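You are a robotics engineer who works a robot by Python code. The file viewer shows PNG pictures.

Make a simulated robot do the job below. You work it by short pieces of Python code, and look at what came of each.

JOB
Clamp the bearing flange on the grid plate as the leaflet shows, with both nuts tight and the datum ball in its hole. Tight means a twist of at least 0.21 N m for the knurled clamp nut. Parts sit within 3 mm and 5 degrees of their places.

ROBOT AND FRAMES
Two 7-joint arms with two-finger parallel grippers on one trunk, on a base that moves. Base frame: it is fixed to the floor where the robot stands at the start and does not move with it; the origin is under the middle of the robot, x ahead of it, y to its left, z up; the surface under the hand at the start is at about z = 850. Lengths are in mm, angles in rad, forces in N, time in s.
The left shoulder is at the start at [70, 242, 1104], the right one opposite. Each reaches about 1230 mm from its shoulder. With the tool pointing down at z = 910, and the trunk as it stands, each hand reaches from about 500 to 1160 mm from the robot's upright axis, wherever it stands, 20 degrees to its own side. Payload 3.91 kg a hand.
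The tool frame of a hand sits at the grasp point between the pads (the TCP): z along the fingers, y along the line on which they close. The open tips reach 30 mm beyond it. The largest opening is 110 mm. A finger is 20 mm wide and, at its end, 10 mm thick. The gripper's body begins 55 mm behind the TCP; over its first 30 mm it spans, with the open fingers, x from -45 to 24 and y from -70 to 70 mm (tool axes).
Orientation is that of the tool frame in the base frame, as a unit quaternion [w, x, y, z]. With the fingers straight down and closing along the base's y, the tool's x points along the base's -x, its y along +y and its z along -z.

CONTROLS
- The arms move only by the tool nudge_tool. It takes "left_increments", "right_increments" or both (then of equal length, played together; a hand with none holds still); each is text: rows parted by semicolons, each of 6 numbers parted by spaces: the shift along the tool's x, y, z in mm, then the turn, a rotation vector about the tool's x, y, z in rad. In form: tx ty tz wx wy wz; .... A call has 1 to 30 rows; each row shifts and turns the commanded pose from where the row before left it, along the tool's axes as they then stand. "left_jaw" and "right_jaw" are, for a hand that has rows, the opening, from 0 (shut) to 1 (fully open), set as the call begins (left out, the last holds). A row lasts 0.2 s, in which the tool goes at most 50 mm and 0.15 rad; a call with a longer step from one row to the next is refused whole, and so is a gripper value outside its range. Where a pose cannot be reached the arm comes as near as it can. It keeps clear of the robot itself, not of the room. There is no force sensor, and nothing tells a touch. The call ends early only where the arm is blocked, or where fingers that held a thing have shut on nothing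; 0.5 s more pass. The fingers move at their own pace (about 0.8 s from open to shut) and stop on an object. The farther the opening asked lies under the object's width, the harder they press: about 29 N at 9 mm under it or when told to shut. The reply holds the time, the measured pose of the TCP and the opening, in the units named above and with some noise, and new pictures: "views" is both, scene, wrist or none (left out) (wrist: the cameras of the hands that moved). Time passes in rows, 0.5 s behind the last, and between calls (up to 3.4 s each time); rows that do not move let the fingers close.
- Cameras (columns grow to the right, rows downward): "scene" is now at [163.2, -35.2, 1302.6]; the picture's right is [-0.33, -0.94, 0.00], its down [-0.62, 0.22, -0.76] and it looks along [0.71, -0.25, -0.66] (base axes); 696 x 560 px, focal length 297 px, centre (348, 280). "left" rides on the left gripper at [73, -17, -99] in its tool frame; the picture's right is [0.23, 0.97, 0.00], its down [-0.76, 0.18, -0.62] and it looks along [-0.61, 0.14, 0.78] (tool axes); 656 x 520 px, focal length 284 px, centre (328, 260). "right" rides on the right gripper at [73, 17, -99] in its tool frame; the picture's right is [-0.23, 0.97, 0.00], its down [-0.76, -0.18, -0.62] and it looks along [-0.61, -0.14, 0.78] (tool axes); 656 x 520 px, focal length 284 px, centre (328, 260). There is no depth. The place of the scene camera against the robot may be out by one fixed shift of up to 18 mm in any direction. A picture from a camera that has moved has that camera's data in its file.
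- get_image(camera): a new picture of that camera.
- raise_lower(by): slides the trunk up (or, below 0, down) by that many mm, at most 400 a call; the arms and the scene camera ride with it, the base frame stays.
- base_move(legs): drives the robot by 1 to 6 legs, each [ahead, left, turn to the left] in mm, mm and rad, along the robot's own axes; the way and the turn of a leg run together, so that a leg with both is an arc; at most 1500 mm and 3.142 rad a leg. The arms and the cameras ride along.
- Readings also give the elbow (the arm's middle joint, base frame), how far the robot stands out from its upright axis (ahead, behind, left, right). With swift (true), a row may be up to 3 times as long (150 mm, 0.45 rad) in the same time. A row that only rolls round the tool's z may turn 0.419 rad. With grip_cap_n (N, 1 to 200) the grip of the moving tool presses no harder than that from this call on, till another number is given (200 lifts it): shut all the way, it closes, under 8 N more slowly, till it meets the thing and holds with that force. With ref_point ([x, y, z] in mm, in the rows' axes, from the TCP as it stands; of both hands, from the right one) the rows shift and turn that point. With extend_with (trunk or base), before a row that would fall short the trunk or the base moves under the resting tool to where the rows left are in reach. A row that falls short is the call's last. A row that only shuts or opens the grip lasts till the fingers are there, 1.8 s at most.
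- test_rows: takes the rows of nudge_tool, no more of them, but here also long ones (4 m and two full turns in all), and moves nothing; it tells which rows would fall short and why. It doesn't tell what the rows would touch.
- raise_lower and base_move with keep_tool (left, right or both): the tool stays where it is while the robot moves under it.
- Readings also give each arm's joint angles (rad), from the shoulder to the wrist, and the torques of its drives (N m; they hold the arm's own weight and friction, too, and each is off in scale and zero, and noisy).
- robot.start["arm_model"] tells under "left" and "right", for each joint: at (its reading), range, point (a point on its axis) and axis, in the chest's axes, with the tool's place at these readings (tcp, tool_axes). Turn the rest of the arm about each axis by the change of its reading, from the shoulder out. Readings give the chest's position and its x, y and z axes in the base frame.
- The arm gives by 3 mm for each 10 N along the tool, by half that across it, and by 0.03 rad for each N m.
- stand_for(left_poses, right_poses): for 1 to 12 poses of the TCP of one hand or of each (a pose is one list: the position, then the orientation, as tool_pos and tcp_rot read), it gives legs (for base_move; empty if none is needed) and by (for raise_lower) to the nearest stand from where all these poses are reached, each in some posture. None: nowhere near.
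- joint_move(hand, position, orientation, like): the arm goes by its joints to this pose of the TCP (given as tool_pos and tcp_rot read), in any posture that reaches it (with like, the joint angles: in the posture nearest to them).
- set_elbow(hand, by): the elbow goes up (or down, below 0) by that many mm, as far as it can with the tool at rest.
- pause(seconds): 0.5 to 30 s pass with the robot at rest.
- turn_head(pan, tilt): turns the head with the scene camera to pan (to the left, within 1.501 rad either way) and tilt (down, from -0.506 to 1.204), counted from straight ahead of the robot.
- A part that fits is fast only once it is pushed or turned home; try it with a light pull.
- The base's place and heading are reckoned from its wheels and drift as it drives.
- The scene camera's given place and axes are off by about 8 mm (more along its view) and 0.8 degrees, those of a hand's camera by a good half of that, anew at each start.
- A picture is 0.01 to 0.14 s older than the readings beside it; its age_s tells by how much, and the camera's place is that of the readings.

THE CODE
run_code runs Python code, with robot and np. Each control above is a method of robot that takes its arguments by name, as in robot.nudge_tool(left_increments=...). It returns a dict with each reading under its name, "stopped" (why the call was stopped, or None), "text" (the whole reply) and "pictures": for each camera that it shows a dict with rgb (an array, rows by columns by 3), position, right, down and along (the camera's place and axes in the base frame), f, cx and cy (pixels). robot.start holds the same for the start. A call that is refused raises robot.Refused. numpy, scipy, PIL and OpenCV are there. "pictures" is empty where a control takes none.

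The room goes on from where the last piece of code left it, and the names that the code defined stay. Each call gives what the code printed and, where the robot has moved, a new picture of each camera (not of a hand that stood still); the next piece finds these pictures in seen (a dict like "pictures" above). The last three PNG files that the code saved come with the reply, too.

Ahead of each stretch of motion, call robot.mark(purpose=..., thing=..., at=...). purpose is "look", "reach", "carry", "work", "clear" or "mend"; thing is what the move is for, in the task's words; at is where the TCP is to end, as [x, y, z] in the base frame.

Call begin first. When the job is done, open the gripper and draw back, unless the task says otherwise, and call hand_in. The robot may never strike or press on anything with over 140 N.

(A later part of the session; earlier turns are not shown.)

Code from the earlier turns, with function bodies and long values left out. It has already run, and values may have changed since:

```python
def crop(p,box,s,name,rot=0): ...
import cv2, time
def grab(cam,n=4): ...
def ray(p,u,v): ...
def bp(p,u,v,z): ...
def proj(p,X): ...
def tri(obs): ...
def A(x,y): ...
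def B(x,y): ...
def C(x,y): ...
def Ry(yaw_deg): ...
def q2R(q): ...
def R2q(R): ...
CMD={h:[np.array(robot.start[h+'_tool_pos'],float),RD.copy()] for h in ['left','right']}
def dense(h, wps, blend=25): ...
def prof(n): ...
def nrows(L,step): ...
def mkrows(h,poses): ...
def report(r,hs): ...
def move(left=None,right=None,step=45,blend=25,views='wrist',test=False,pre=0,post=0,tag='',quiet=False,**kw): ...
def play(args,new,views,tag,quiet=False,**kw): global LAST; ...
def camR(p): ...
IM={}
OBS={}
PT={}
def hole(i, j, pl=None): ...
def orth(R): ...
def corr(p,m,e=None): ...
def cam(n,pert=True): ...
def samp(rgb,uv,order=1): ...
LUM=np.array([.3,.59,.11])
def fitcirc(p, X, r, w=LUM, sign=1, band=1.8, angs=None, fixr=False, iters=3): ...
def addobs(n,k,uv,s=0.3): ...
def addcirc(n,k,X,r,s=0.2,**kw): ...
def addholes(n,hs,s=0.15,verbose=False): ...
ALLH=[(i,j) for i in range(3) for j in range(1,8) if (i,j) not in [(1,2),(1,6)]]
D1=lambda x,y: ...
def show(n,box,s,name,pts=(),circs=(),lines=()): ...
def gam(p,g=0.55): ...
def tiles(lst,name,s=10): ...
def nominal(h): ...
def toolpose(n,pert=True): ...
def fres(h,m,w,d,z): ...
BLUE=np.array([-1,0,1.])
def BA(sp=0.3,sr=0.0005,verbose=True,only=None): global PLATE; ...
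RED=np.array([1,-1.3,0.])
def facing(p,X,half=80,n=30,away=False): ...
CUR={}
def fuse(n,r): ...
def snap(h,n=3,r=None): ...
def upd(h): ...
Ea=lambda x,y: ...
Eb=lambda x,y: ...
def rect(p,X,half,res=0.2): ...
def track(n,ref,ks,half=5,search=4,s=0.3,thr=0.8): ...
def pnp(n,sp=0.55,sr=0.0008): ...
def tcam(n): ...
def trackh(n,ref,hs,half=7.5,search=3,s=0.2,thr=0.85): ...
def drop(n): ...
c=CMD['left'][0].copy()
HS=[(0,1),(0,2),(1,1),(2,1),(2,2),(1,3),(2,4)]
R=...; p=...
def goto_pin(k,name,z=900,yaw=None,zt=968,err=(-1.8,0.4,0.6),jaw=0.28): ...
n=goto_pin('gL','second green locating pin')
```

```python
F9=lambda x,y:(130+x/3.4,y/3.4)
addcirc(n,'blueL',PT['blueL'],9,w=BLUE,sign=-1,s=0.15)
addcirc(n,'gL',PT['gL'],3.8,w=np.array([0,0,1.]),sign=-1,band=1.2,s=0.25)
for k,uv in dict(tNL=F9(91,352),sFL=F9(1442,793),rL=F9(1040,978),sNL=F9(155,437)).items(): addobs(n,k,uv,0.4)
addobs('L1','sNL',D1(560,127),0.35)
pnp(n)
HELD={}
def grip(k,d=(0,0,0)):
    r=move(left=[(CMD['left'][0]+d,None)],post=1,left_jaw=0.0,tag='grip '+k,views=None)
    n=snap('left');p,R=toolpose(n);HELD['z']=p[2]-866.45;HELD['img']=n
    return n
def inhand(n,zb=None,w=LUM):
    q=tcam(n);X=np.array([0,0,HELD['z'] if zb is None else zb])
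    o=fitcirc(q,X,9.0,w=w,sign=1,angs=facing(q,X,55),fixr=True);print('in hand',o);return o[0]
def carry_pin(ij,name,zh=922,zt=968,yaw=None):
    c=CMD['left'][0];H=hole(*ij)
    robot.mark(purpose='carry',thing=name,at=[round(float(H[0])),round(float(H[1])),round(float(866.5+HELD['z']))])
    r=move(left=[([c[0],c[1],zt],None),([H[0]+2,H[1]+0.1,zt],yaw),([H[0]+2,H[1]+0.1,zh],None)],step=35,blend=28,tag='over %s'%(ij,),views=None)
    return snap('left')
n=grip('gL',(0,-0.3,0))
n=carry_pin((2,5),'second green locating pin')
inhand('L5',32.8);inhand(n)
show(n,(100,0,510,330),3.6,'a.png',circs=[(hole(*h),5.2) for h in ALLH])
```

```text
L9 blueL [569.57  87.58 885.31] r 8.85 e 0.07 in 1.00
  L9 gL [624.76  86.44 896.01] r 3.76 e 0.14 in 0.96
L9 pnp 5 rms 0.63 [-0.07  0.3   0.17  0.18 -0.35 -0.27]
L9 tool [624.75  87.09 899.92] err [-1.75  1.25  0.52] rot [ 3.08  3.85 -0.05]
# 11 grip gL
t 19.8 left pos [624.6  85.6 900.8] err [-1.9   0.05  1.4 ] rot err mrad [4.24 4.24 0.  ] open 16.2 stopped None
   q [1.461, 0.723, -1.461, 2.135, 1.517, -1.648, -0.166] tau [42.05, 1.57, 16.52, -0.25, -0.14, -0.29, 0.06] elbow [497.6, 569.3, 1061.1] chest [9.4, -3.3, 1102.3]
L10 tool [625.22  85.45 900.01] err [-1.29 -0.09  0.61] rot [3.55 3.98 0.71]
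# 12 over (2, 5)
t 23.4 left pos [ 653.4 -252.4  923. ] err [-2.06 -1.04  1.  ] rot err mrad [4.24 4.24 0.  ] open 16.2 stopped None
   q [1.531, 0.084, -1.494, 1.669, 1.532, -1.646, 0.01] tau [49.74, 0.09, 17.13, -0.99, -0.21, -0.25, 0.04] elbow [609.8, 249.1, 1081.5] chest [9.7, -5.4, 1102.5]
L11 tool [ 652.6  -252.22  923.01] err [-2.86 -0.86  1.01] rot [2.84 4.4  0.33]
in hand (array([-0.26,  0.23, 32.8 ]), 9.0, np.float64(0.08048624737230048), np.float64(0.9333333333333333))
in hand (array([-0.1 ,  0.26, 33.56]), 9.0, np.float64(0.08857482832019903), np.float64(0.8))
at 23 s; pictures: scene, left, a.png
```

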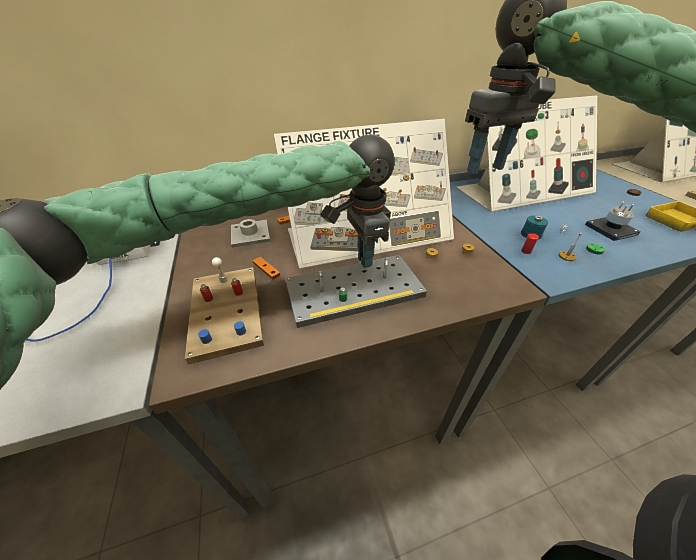

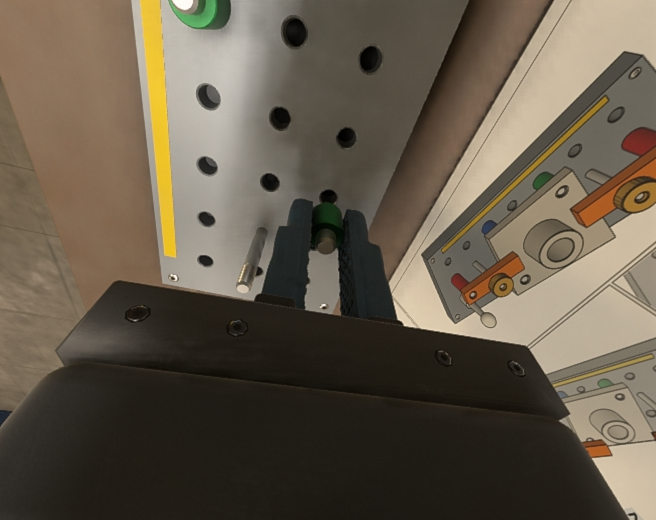

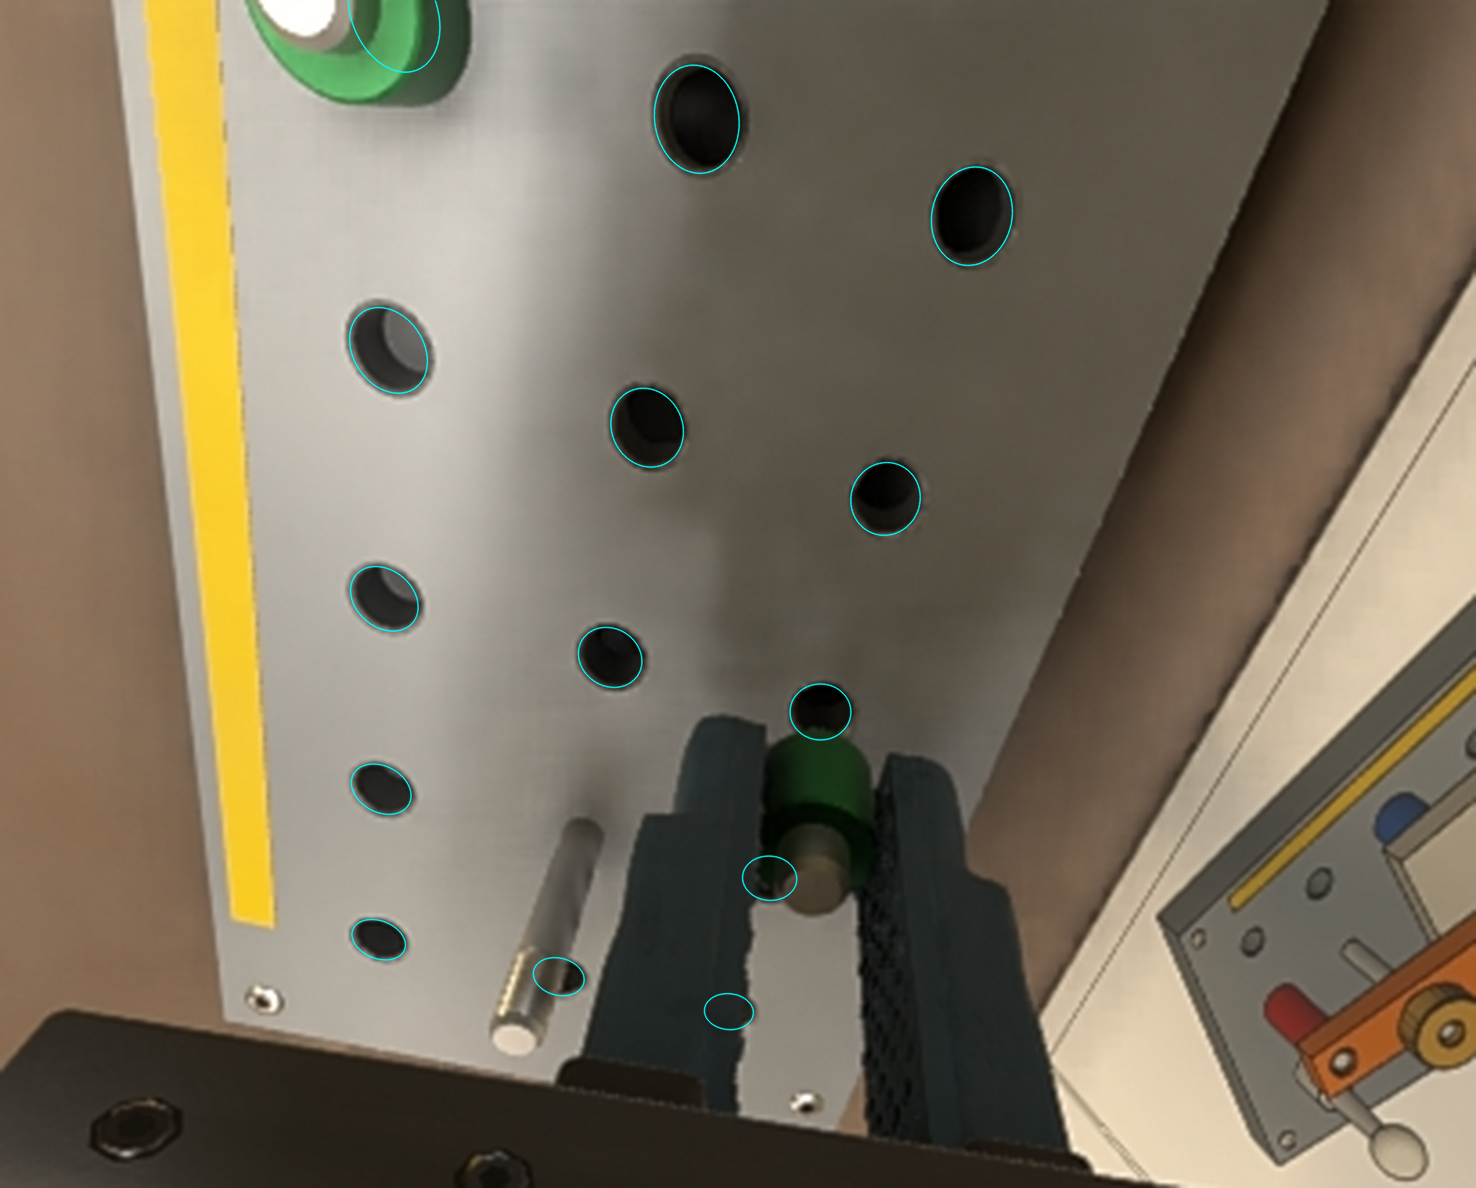

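```python
def addholes(n,hs,s=0.25,verbose=False):
    p=cam(n);out=[]
    for i,j in hs:
        X=hole(i,j);uv=proj(p,X)
        if not(15<uv[0]<641 and 15<uv[1]<340): continue
        g=np.arange(-9,9.01,0.5);G=X+np.stack([*np.meshgrid(g,g),np.zeros((len(g),len(g)))],-1)
        v=samp(p['rgb'],proj(p,G))@LUM;m=v<0.68*np.percentile(v,70)
        if m.sum()<50: print('  no hole',i,j);continue
        X2,r2,e,inl=fitcirc(p,G[m].mean(0),5.1,band=0.9,fixr=True)
        if inl>0.8: addobs(n,('h',i,j),proj(p,X2),s);out.append(e)
        else: print('  bad hole',n,i,j,r2,e,inl)
        if verbose: print(n,i,j,X2-X,r2,e,inl)
    print(n,'holes',len(out),'e',np.round(out,2))
def insert(ij,off,hs,press=3.0):
    n=CUR['left'];p,R=toolpose(n);tip=p+R@[off[0],off[1],HELD['z']+8];d=hole(*ij)-tip;print('correction',d)
    assert np.linalg.norm(d[:2])<4
    c=CMD['left'][0];zc=866.5+HELD['z']-0.4-press
    r=move(left=[([c[0]+d[0],c[1]+d[1],c[2]-8],None),([c[0]+d[0],c[1]+d[1],zc],None)],step=7,blend=3,tag='insert %s'%(ij,),views=None)
    n=snap('left');addholes(n,hs,0.35);p,R=pnp(n);print('base of pin',p+R@[off[0],off[1],HELD['z']],hole(*ij));return n
for m in ['L5','L6']:
    drop(m);addholes(m,HS+([(2,3)] if m=='L5' else []))
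hs=[(1,3),(2,3),(0,4),(1,4),(2,4),(0,5),(1,5),(0,6),(0,7)]
addholes('L11',hs)
BA(0.55,0.0008,only=['L5','L6','L9','L11','blueL','blueR','rL','rR']);upd('left')
n=insert((2,5),(0.1,0.1),hs)
tiles([(gam(IM[k][1]),(300,190,355,265)) for k in ['L10','L11',n]],'b.png',9)
crop(IM['L11'][1],(410,40,656,340),4,'a.png',135)
```

```text
L5 holes 8 e [0.07 0.07 0.14 0.15 0.08 0.15 0.16 0.15]
L6 holes 7 e [0.01 0.07 0.09 0.08 0.08 0.14 0.15]
  bad hole L11 1 4 5.1 0.13319857307349636 0.75
L11 holes 8 e [0.07 0.07 0.27 0.08 0.14 0.3  0.09 0.15]
left [ 0.25 -0.88 -6.16 -1.37  7.04 -5.77] +- [0.23 0.49 0.68 1.39 1.3  1.06]
right [-3.59  2.28 -1.84  4.85 -2.18 -3.77] +- [0.24 0.51 0.67 1.85 1.37 0.95]
scene [-2.91 -4.06  6.72 -4.24 -1.2   6.89] +- [1.87 2.22 1.07 3.3  2.79 1.53]
plate [ 618.77 -214.03  866.01   -2.08   36.03] +- [0.28 0.31 0.83 0.06 0.04]
   blueL [569.65  88.11 885.67] +- [0.29 0.33 0.92]
   blueR [567.48  28.02 885.73] +- [0.27 0.42 0.95]
   rL [680.13  83.96 904.8 ] +- [0.42 0.34 0.93]
   rR [676.82  24.75 905.92] +- [0.56 0.61 1.08]
L5 8 rms 0.07 max 0.15 ('h', 2, 3) [ 0.77 -0.01  0.33 -0.08 -0.32  0.18]
L6 7 rms 0.09 max 0.16 ('h', 1, 3) [ 0.39 -0.62 -0.01 -0.16 -0.14 -0.01]
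L9 6 rms 0.08 max 0.11 tNL [-0.05  0.33  0.11  0.09 -0.11 -0.  ]
L11 8 rms 0.14 max 0.23 ('h', 1, 3) [-0.38 -0.19  0.3  -0.05  0.19  0.02]
L11 tool [ 652.2  -252.42  923.31] err [-3.26 -1.06  1.31] rot [2.79 4.59 0.35]
correction [  1.36   0.87 -15.74]
# 13 insert (2, 5)
t 24.9 left pos [ 653.9 -251.6  900.2] err [-2.92 -1.1   3.54] rot err mrad [2.83 2.83 0.  ] open 16.2 stopped None
   q [1.504, 0.086, -1.511, 1.665, 1.506, -1.628, 0.005] tau [44.28, 0.28, 12.78, -0.59, -0.33, -0.52, 0.08] elbow [612.4, 253.6, 1071.5] chest [8.8, -5.2, 1103.3]
L12 tool [ 654.34 -251.34  900.19] err [-2.48 -0.84  3.52] rot [1.98 2.8  0.33]
  bad hole L12 0 7 5.1 0.7053501719015436 0.625
L12 holes 8 e [0.07 0.07 0.3  0.07 0.08 0.07 0.08 0.15]
L12 pnp 8 rms 0.17 [-0.69  0.05  0.63 -0.11  0.29  0.02]
L12 tool [ 653.62 -251.3   900.82] err [-3.2  -0.8   4.16] rot [1.87 3.09 0.35]
base of pin [ 653.62 -251.13  867.26] [ 653.47 -251.34  866.01]
at 25 s; pictures: scene, left, b.png, a.png
```

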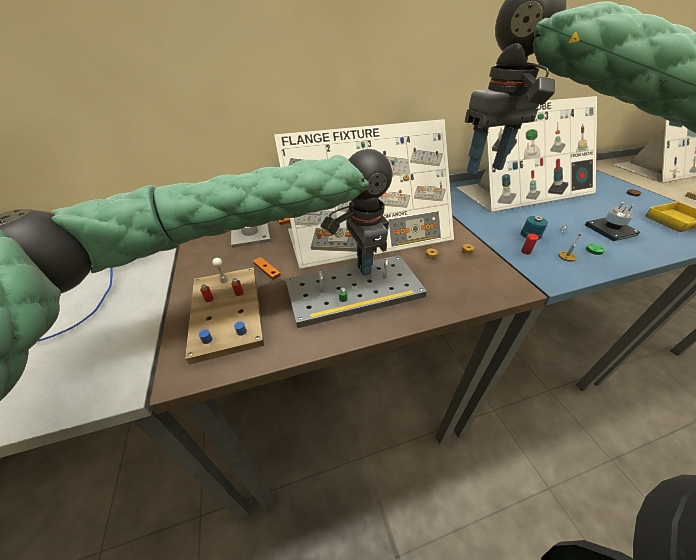

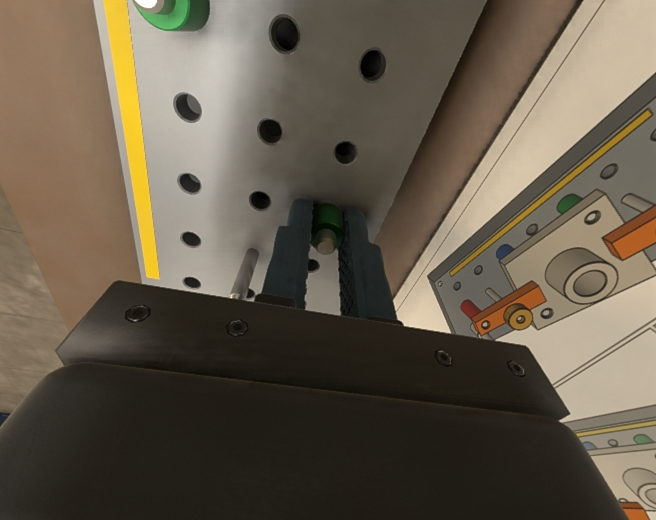

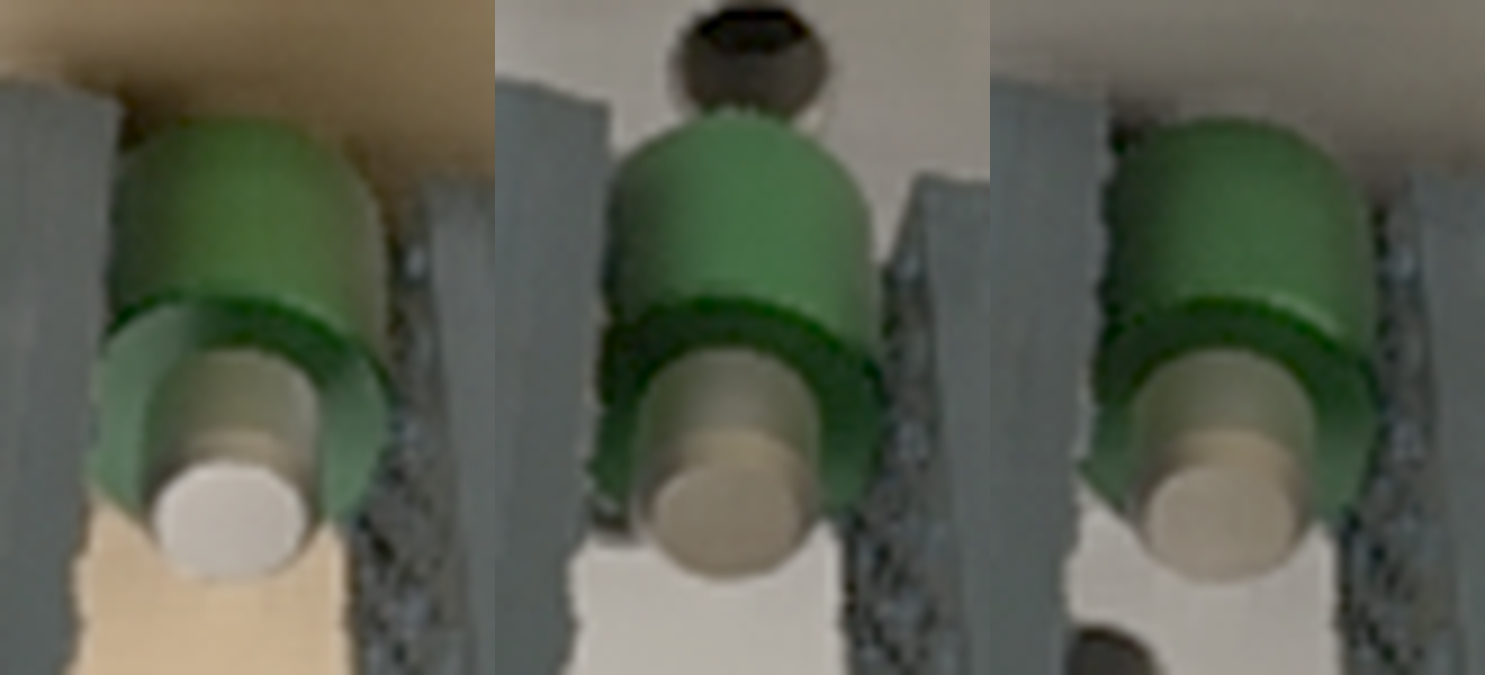

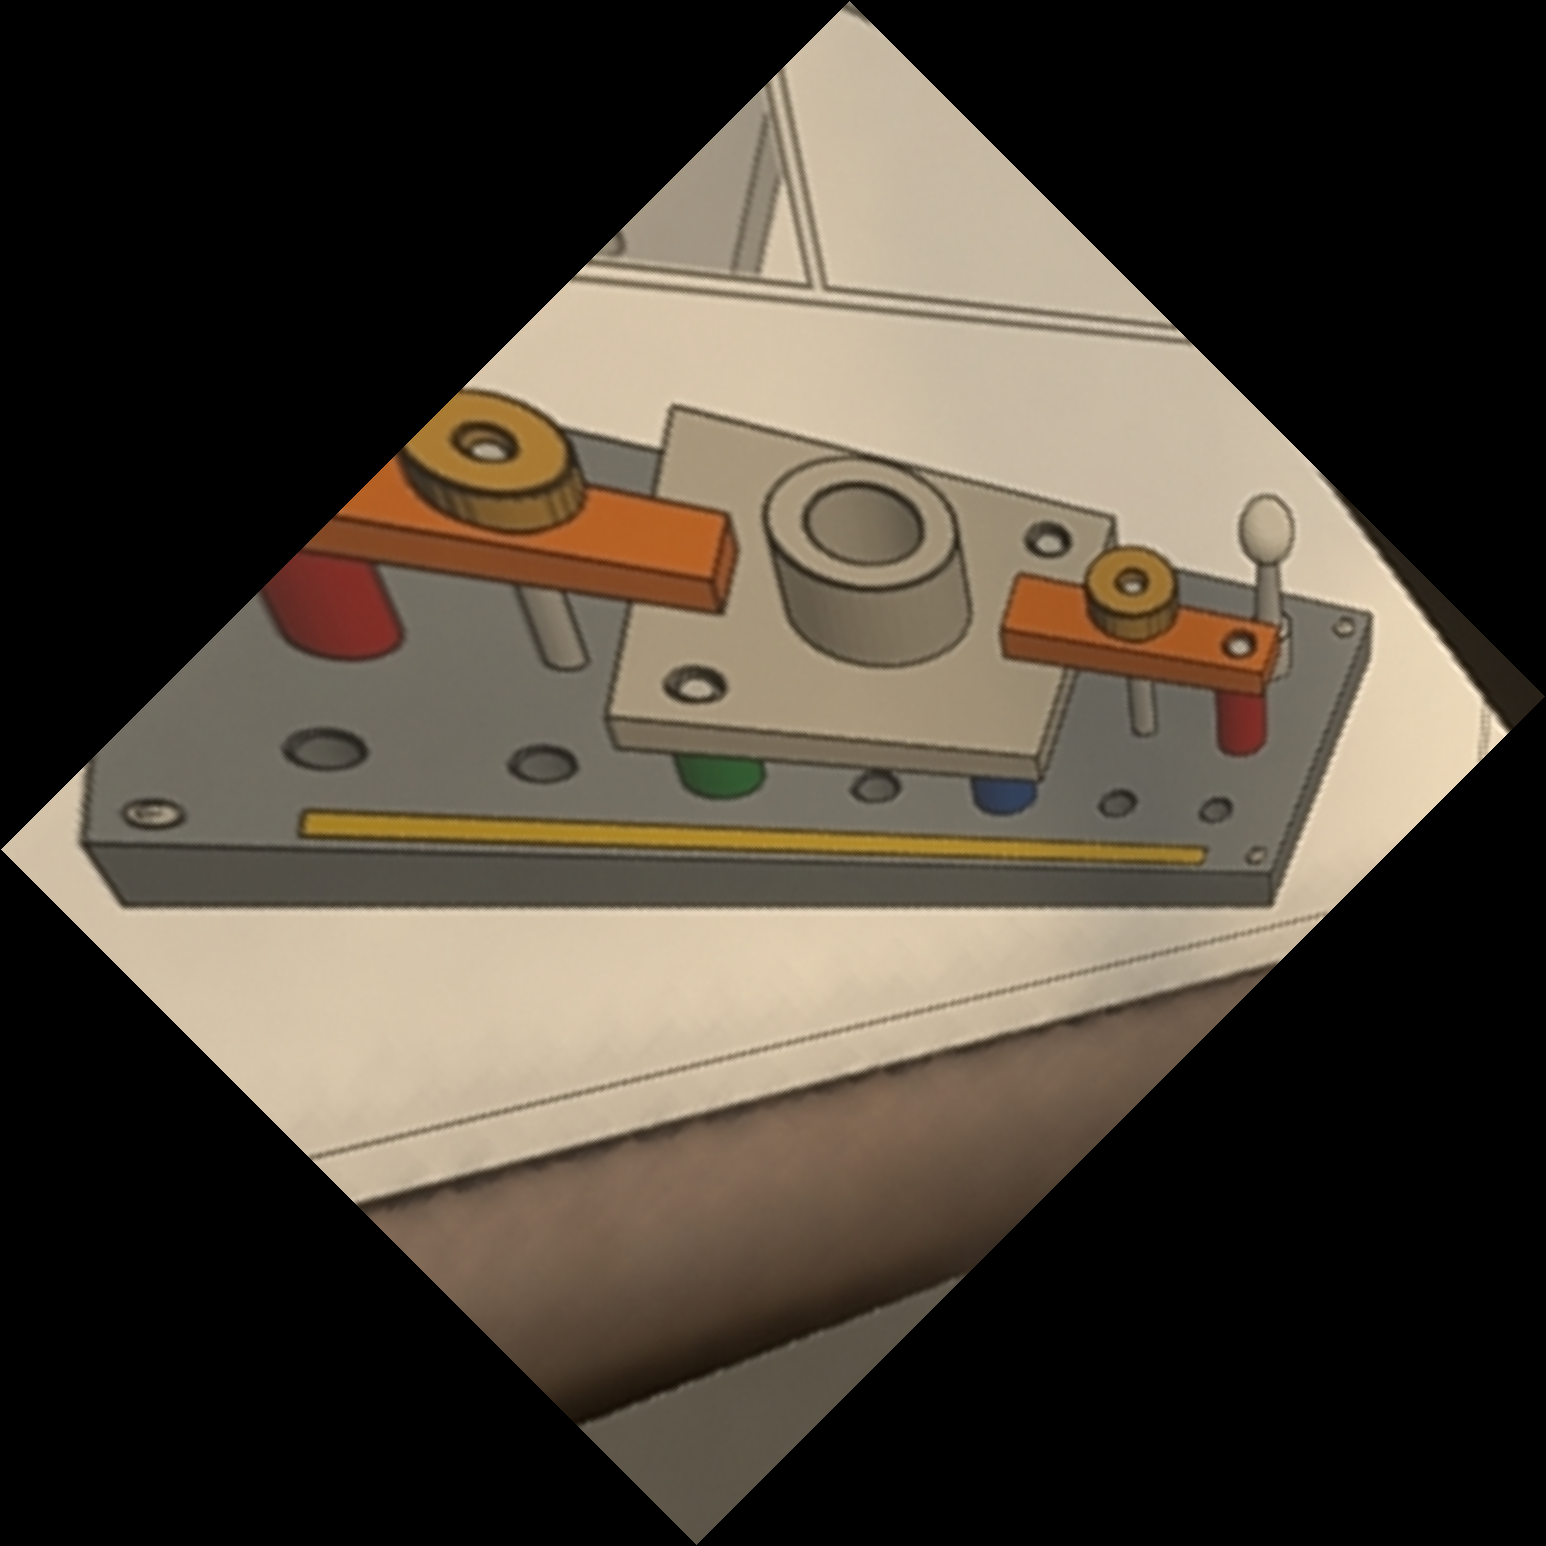

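```python
def move(left=None,right=None,step=45,blend=25,views=None,test=False,pre=0,post=0,tag='',quiet=False,prelift=0,**kw):
    W={h:w for h,w in (('left',left),('right',right)) if w is not None}
    F={}
    for h,w in W.items():
        keep=CMD[h];CMD[h]=[keep[0]+[0,0,prelift],keep[1]];F[h]=dense(h,w,blend);CMD[h]=keep
    n=max(nrows(F[h][1],step) for h in F);s=prof(n)[0]
    s=np.r_[np.zeros(pre),s,np.ones(post)]
    args={};new={}
    for h in F: args[h+'_increments'],new[h]=mkrows(h,[F[h][0](x*F[h][1]) for x in s])
    if test:
        r=robot.test_rows(**args);print(len(s),r['text']);return r
    return play(args,new,views,tag,quiet,**kw)
def goto_pin(k,name,z=900,yaw=None,zt=968,err=(-1.8,0.7,0.5),jaw=0.28):
    c=CMD['left'][0];T=np.r_[PT[k][:2],z]-err
    robot.mark(purpose='reach',thing=name,at=[round(float(x)) for x in T])
    r=move(left=[([c[0],c[1],zt],None),([T[0],T[1],zt],yaw),(T,None)],step=38,blend=28,pre=2,prelift=2.5,left_jaw=jaw,tag='to '+k)
    return snap('left')
def bluetop(n,zb):
    o=fitcirc(tcam(n),[0,0,zb-19.3],8.9,w=BLUE,sign=-1,band=2.5,angs=facing(tcam(n),np.zeros(3),60,away=True),fixr=True);print('blue top',o);return o[0]
n=goto_pin('blueR','first blue rest button')
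o=bluetop(n,toolpose(n)[0][2]-866.45)
assert np.abs(o[:2]).max()<2.5
n=grip('blueR',(o[1],o[0],0))
n=carry_pin((2,3),'first blue rest button')
inhand(n);bluetop(n,HELD['z'])
hs=[(0,1),(1,1),(2,1),(0,2),(2,2),(1,3),(0,4),(1,4),(0,5),(1,5)]
addholes(n,hs);pnp(n)
show(n,(100,0,510,330),3.6,'a.png',circs=[(hole(*h),5.2) for h in ALLH])
```

```text
# 14 to blueR
t 28.4 left pos [564.5  27.9 900.3] err [-4.78  0.58  0.8 ] rot err mrad [2.83 2.83 0.  ] open 30.8 stopped None
   q [1.454, 0.623, -1.468, 2.218, 1.51, -1.655, 0.016] tau [41.61, 0.43, 15.21, 0.32, -0.11, -0.14, 0.05] elbow [528.4, 528.8, 1055.4] chest [8.7, -2.4, 1103.2]
L13 tool [565.64  27.83 899.7 ] err [-3.64  0.51  0.2 ] rot [1.18 2.16 0.2 ]
blue top (array([-0.43,  2.36, 13.95]), 8.9, np.float64(0.07228236039586067), np.float64(1.0))
# 15 grip blueR
t 29.3 left pos [568.2  26.8 900.8] err [-3.44 -0.09  1.3 ] rot err mrad [4.24 4.24 0.  ] open 16.7 stopped None
   q [1.456, 0.621, -1.466, 2.211, 1.511, -1.656, 0.012] tau [43.62, -0.23, 16.1, -0.93, -0.18, -0.26, 0.13] elbow [526.4, 528.6, 1054.3] chest [8.6, -2.5, 1103.1]
L14 tool [568.01  27.53 900.23] err [-3.63  0.63  0.73] rot [ 3.46  3.29 -0.3 ]
# 16 over (2, 3)
t 32.2 left pos [ 655.2 -180.5  922.8] err [-2.88 -1.27  0.8 ] rot err mrad [2.83 2.83 0.  ] open 16.7 stopped None
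   q [1.513, 0.215, -1.48, 1.784, 1.525, -1.658, -0.007] tau [50.35, -0.67, 18.31, -0.69, 0.02, -0.29, 0.29] elbow [603.9, 317.5, 1076.9] chest [11.4, -5.3, 1102.8]
L15 tool [ 655.59 -180.72  922.43] err [-2.49 -1.49  0.43] rot [ 2.22  2.31 -0.24]
in hand (array([ 0.  ,  0.32, 33.78]), 9.0, np.float64(0.08031064129127863), np.float64(1.0))
blue top (array([ 0.36, -0.17, 14.48]), 8.9, np.float64(0.3094474940223848), np.float64(0.8))
  bad hole L15 1 1 5.1 0.07566974085989275 0.7916666666666666
L15 holes 8 e [0.07 0.3  0.07 0.19 0.08 0.16 0.23 0.21]
L15 pnp 8 rms 0.15 [-0.35  0.62 -0.42  0.21  0.16  0.58]
L15 tool [ 655.26 -180.08  921.99] err [-2.81 -0.84 -0.01] rot [2.43 2.47 0.34]
at 32 s; pictures: scene, left, a.png
```

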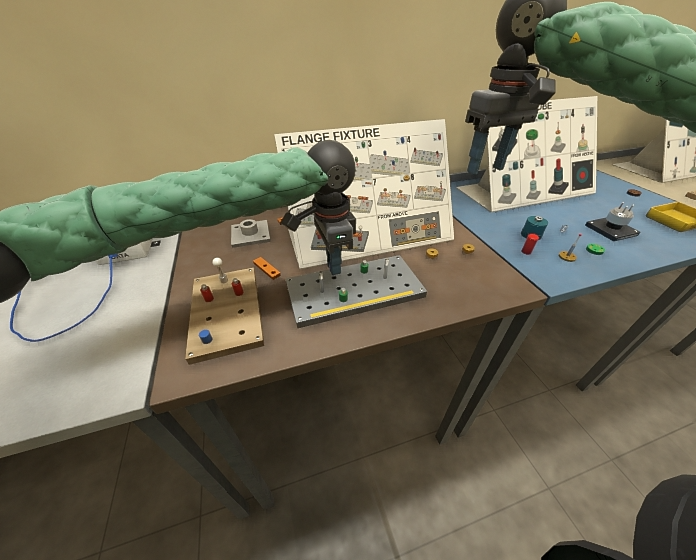

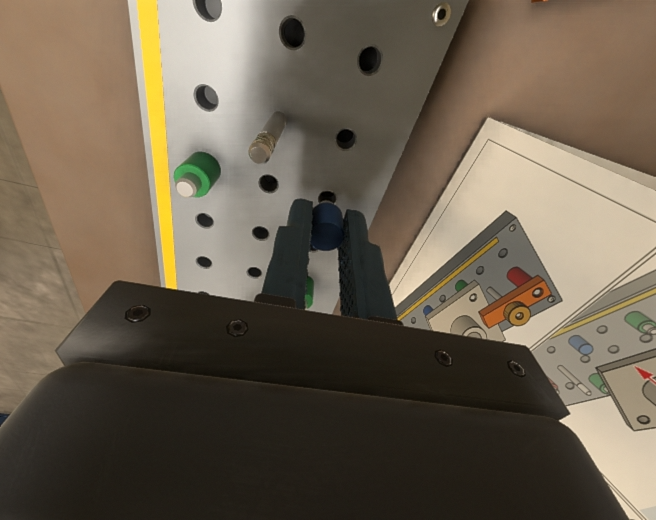

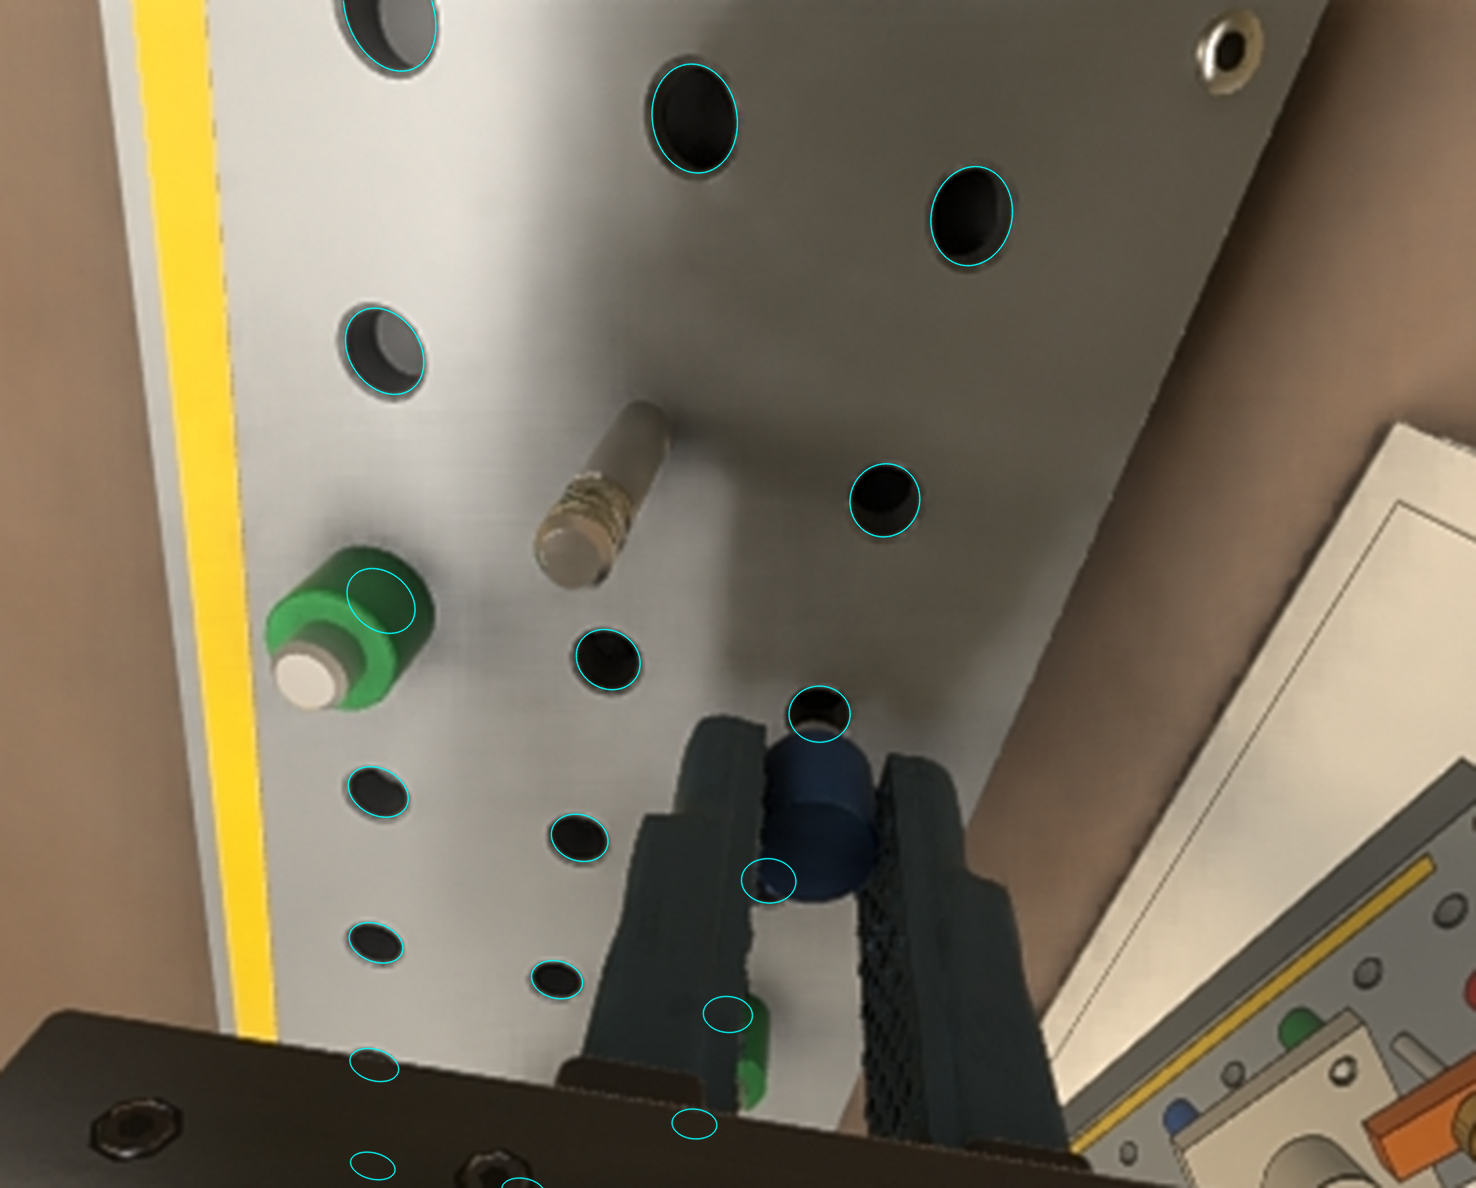

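```python
n=insert((2,3),(0.25,0.1),hs)
tiles([(gam(IM[k][1]),(300,190,355,265)) for k in ['L14','L15',n]],'b.png',9)
```

```text
correction [  0.82   0.39 -14.2 ]
# 17 insert (2, 3)
t 33.5 left pos [ 657.  -180.1  900.2] err [-1.9  -1.25  3.32] rot err mrad [2.83 2.83 0.  ] open 16.7 stopped None
   q [1.491, 0.216, -1.496, 1.78, 1.499, -1.641, -0.012] tau [46.6, 0.02, 15.69, -0.95, -0.37, -0.67, 0.11] elbow [603.6, 323.0, 1064.9] chest [10.9, -5.3, 1102.9]
L16 tool [ 656.86 -180.21  900.15] err [-2.04 -1.36  3.27] rot [1.29 2.05 0.34]
L16 holes 9 e [0.07 0.07 0.26 0.08 0.08 0.07 0.15 0.22 0.14]
L16 pnp 9 rms 0.19 [-0.74  0.53  0.21  0.1   0.31  0.01]
L16 tool [ 656.09 -179.66  900.34] err [-2.81 -0.82  3.46] rot [1.39 2.37 0.36]
base of pin [ 656.11 -179.37  866.56] [ 656.08 -179.33  866.01]
at 34 s; pictures: scene, left, b.png
```

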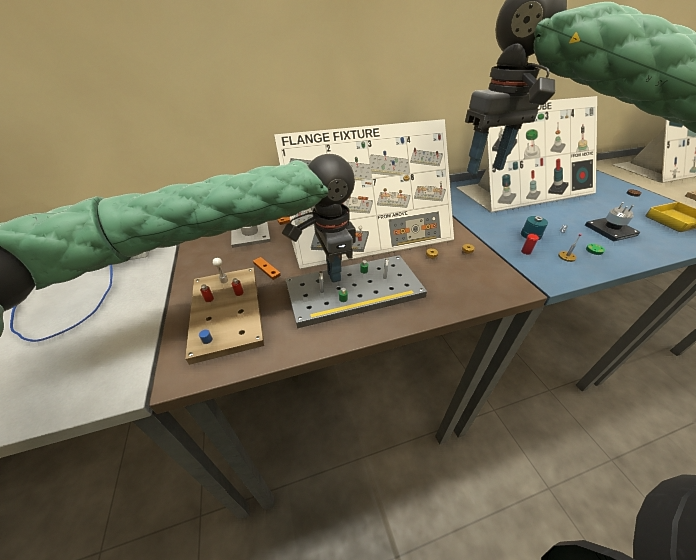

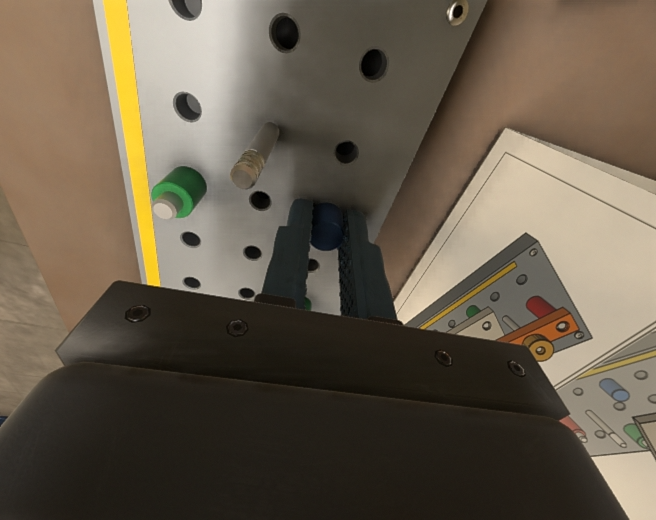

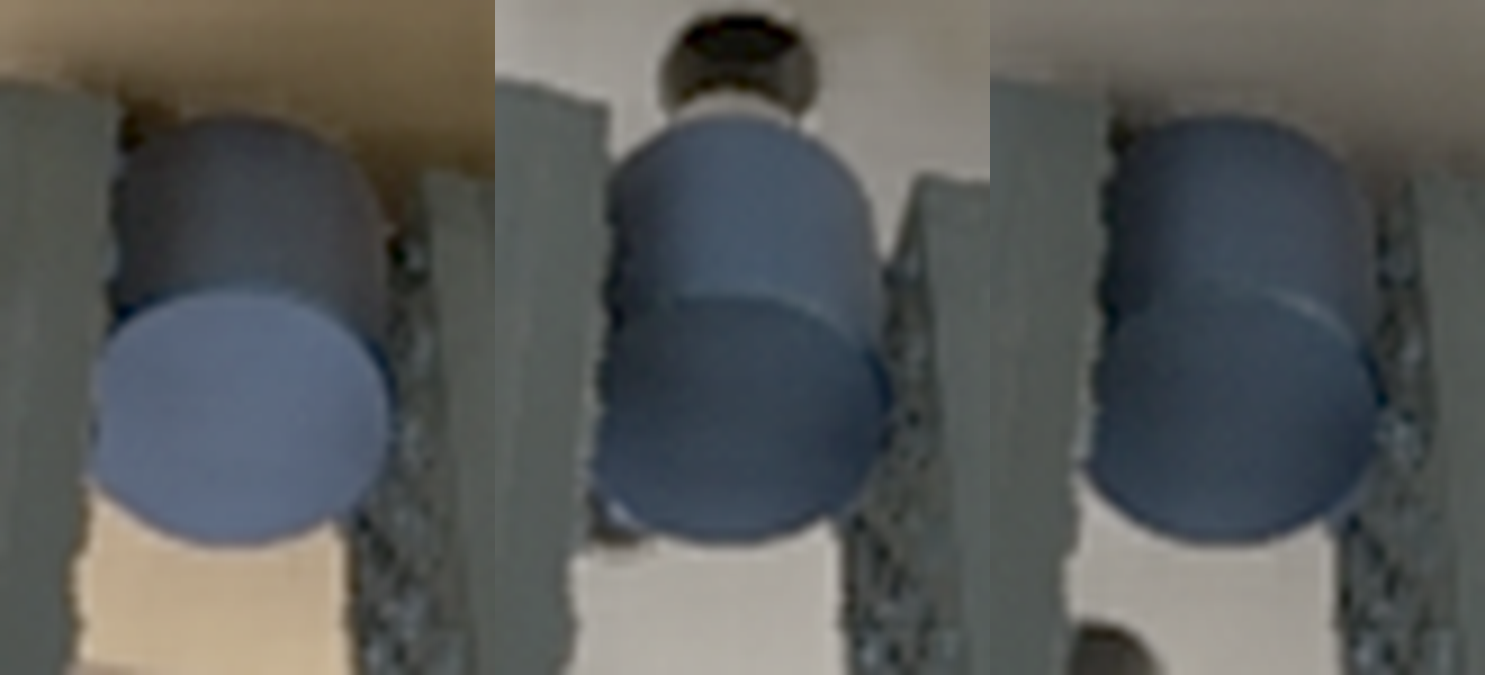

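```python
n=goto_pin('blueL','second blue rest button',err=(-3.0,0.7,0.4))
o=bluetop(n,toolpose(n)[0][2]-866.45)
assert np.abs(o[:2]).max()<3
n=grip('blueL',(o[1],o[0],0))
def carry_pin(ij,name,zh=922,zt=968,yaw=None,err=(-2.6,-0.7)):
    c=CMD['left'][0];H=hole(*ij)
    robot.mark(purpose='carry',thing=name,at=[round(float(H[0])),round(float(H[1])),round(float(866.5+HELD['z']))])
    r=move(left=[([c[0],c[1],zt],None),([H[0]-err[0],H[1]-err[1],zt],yaw),([H[0]-err[0],H[1]-err[1],zh],None)],step=35,blend=28,tag='over %s'%(ij,),views=None)
    return snap('left')
n=carry_pin((0,5),'second blue rest button')
a=inhand(n);b=bluetop(n,HELD['z'])
hs=[(1,3),(0,4),(1,4),(2,4),(1,5),(2,6)]
addholes(n,hs);pnp(n)
show(n,(180,0,590,330),3.6,'a.png',circs=[(hole(*h),5.2) for h in ALLH])
```

```text
# 18 to blueL
t 37.0 left pos [569.3  86.5 899.4] err [-3.35 -0.91 -0.2 ] rot err mrad [2.83 2.83 0.  ] open 30.6 stopped None
   q [1.452, 0.745, -1.461, 2.255, 1.517, -1.648, -0.07] tau [39.51, -0.03, 15.67, 0.66, -0.23, -0.14, 0.2] elbow [489.7, 581.2, 1058.4] chest [9.0, -2.4, 1102.9]
L17 tool [569.57  86.83 899.87] err [-3.08 -0.58  0.27] rot [2.04 3.62 1.28]
blue top (array([ 1.31,  0.55, 14.12]), 8.9, np.float64(0.0659211011993932), np.float64(1.0))
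# 19 grip blueL
t 37.4 left pos [569.3  87.7 899.4] err [-3.9  -1.02 -0.2 ] rot err mrad [4.24 4.24 0.  ] open 16.7 stopped None
   q [1.452, 0.749, -1.461, 2.253, 1.517, -1.648, -0.073] tau [40.72, 0.9, 15.26, -0.97, -0.15, -0.25, 0.05] elbow [488.0, 581.9, 1061.2] chest [9.0, -2.4, 1102.9]
L18 tool [570.07  88.33 898.88] err [-3.13 -0.39 -0.72] rot [3.31 3.9  0.66]
# 20 over (0, 5)
t 40.9 left pos [ 582.3 -250.5  922.5] err [-1.76 -2.47  0.5 ] rot err mrad [4.24 4.24 0.  ] open 16.7 stopped None
   q [1.518, 0.089, -1.499, 1.813, 1.531, -1.648, 0.15] tau [47.78, -1.77, 17.94, 0.07, -0.04, -0.22, 0.09] elbow [612.1, 253.1, 1082.5] chest [9.5, -5.9, 1107.4]
L19 tool [ 582.53 -250.06  921.85] err [-1.53 -2.03 -0.15] rot [3.07 3.89 0.05]
in hand (array([ 0.43,  0.2 , 32.43]), 9.0, np.float64(0.14054516563632014), np.float64(1.0))
blue top (array([ 0.97, -0.13, 13.13]), 8.9, np.float64(0.24318148943316986), np.float64(1.0))
L19 holes 6 e [0.07 0.08 0.08 0.15 0.15 0.19]
L19 pnp 6 rms 0.16 [-0.84  0.79  0.26  0.12  0.13  0.24]
L19 tool [ 581.69 -249.25  922.1 ] err [-2.37 -1.22  0.1 ] rot [3.19 4.02 0.29]
at 41 s; pictures: scene, left, a.png
```

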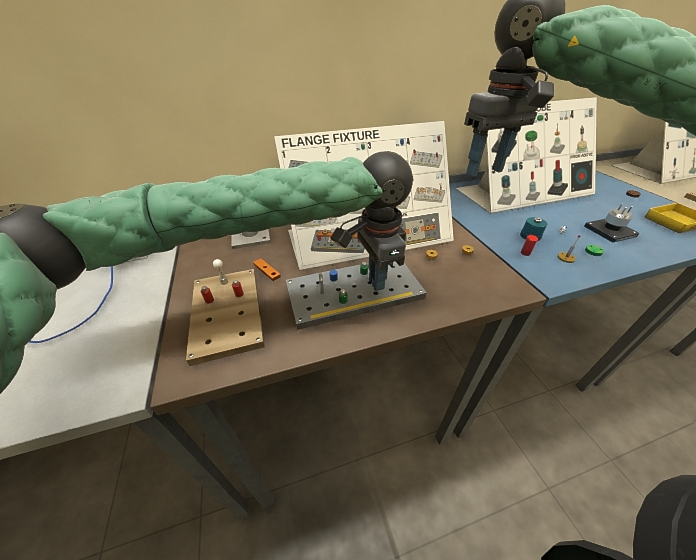

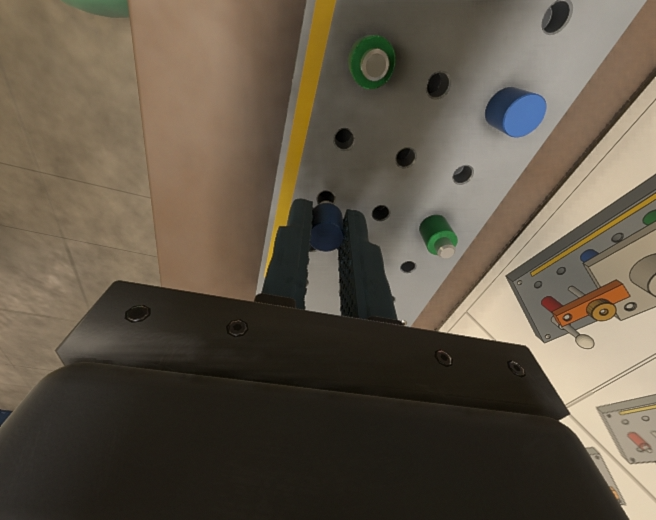

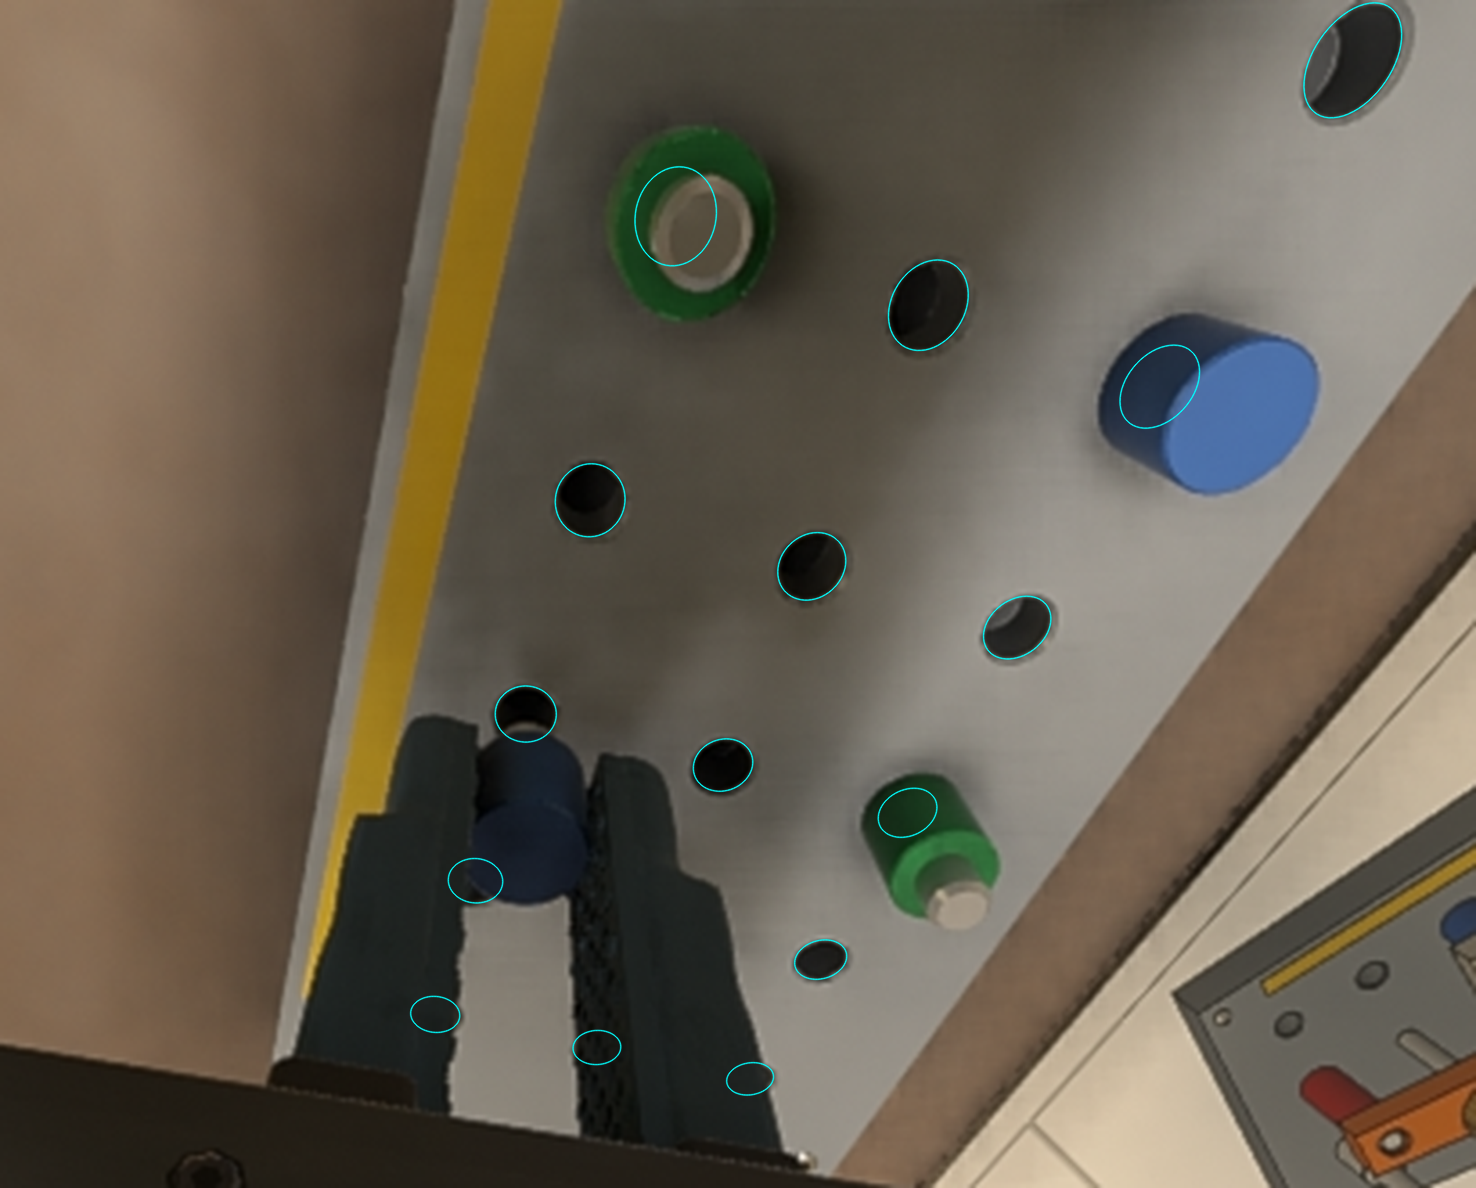

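```python
n=insert((0,5),(0.4,0.1),hs)
zb=toolpose(n)[0][2]-HELD['z'];assert zb<868,zb
keepn=[HELD['img'],'L19',n]
def redbase(n,zb):
    q=tcam(n);o=fitcirc(q,[0,0,zb],9,w=RED,sign=-1,band=3,angs=facing(q,np.zeros(3),70),fixr=True);print('red base',o);return o[0]
PT['rRb']=np.array([677.6,24.3,866.4]);PT['rLb']=np.array([680.1,84.1,866.4])
n=goto_pin('rRb','first red heel post',z=904,err=(-2.0,0.5,0.4))
o=redbase(n,toolpose(n)[0][2]-866.45)
assert np.abs(o[:2]).max()<3
n=grip('rR',(o[1],o[0],0))
n=carry_pin((1,1),'first red heel post',zh=926,zt=950,err=(-2.3,-0.3))
a=redbase(n,HELD['z'])
hs=[(0,1),(2,1),(0,2),(2,2)]
addholes(n,hs);pnp(n)
show(n,(120,0,530,330),3.6,'a.png',circs=[(hole(*h),5.2) for h in ALLH])
tiles([(gam(IM[k][1]),(300,185,355,270)) for k in keepn[1:]+[HELD['img'],n]],'b.png',7)
```

```text
correction [ -0.17  -0.01 -15.66]
# 21 insert (0, 5)
t 42.2 left pos [ 581.3 -249.6  900. ] err [-2.59 -1.56  4.47] rot err mrad [ 1.41 -1.41 -1.41] open 16.7 stopped None
   q [1.494, 0.089, -1.52, 1.815, 1.499, -1.63, 0.15] tau [43.16, -0.28, 13.57, 2.68, 0.58, -0.81, 0.01] elbow [612.6, 254.0, 1070.4] chest [9.3, -5.7, 1107.5]
L20 tool [ 581.38 -249.31  899.81] err [-2.52 -1.27  4.28] rot [ 1.05  0.21 -0.47]
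L20 holes 6 e [0.06 0.08 0.08 0.08 0.15 0.21]
L20 pnp 6 rms 0.11 [-0.33  0.16  0.06 -0.03  0.08  0.2 ]
L20 tool [ 581.05 -249.15  899.87] err [-2.84 -1.12  4.33] rot [ 1.02  0.29 -0.27]
base of pin [ 581.14 -248.72  867.43] [ 581.46 -248.73  866.01]
# 22 to rRb
t 45.6 left pos [677.1  23.2 903.3] err [-2.5 -0.6 -0.3] rot err mrad [1.41 4.24 0.  ] open 30.7 stopped None
   q [1.477, 0.581, -1.468, 1.974, 1.513, -1.648, -0.183] tau [47.61, 0.25, 16.59, 1.14, -0.14, -0.16, 0.22] elbow [541.8, 509.1, 1062.8] chest [10.0, -2.8, 1103.1]
L21 tool [676.7   23.78 902.71] err [-2.9  -0.02 -0.89] rot [1.54 3.65 0.08]
red base (array([ 0.11,  1.33, 36.26]), 9, np.float64(0.07569105243598662), np.float64(0.9666666666666667))
# 23 grip rR
t 46.3 left pos [677.9  22.1 904.6] err [-3.03 -1.81  1.  ] rot err mrad [4.24 4.24 0.  ] open 16.6 stopped None
   q [1.478, 0.581, -1.468, 1.974, 1.513, -1.648, -0.185] tau [45.8, 0.86, 17.08, 0.79, -0.13, -0.26, 0.24] elbow [544.0, 507.1, 1064.8] chest [10.0, -3.0, 1103.0]
L22 tool [677.13  22.88 903.64] err [-3.8  -1.03  0.04] rot [3.34 3.58 0.42]
# 24 over (1, 1)
t 48.4 left pos [ 623.3 -105.3  927.6] err [-1.69  0.42  1.6 ] rot err mrad [4.24 4.24 0.  ] open 16.6 stopped None
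   q [1.517, 0.353, -1.47, 1.955, 1.55, -1.667, 0.026] tau [48.77, 1.23, 16.3, -0.33, -0.15, -0.16, 0.02] elbow [590.7, 395.1, 1073.1] chest [10.3, -2.7, 1100.4]
L23 tool [ 622.78 -106.27  927.53] err [-2.21 -0.54  1.53] rot [2.84 3.34 0.7 ]
red base (array([-0.16,  0.22, 37.19]), 9, np.float64(0.1512613439337387), np.float64(0.8333333333333334))
  no hole 2 2
L23 holes 3 e [0.13 0.08 0.16]
L23 pnp 3 rms 0.11 [-0.13  0.5   0.06  0.14  0.09  0.12]
L23 tool [ 622.65 -105.76  927.57] err [-2.34 -0.03  1.57] rot [2.98 3.43 0.82]
at 48 s; pictures: scene, left, a.png, b.png
```

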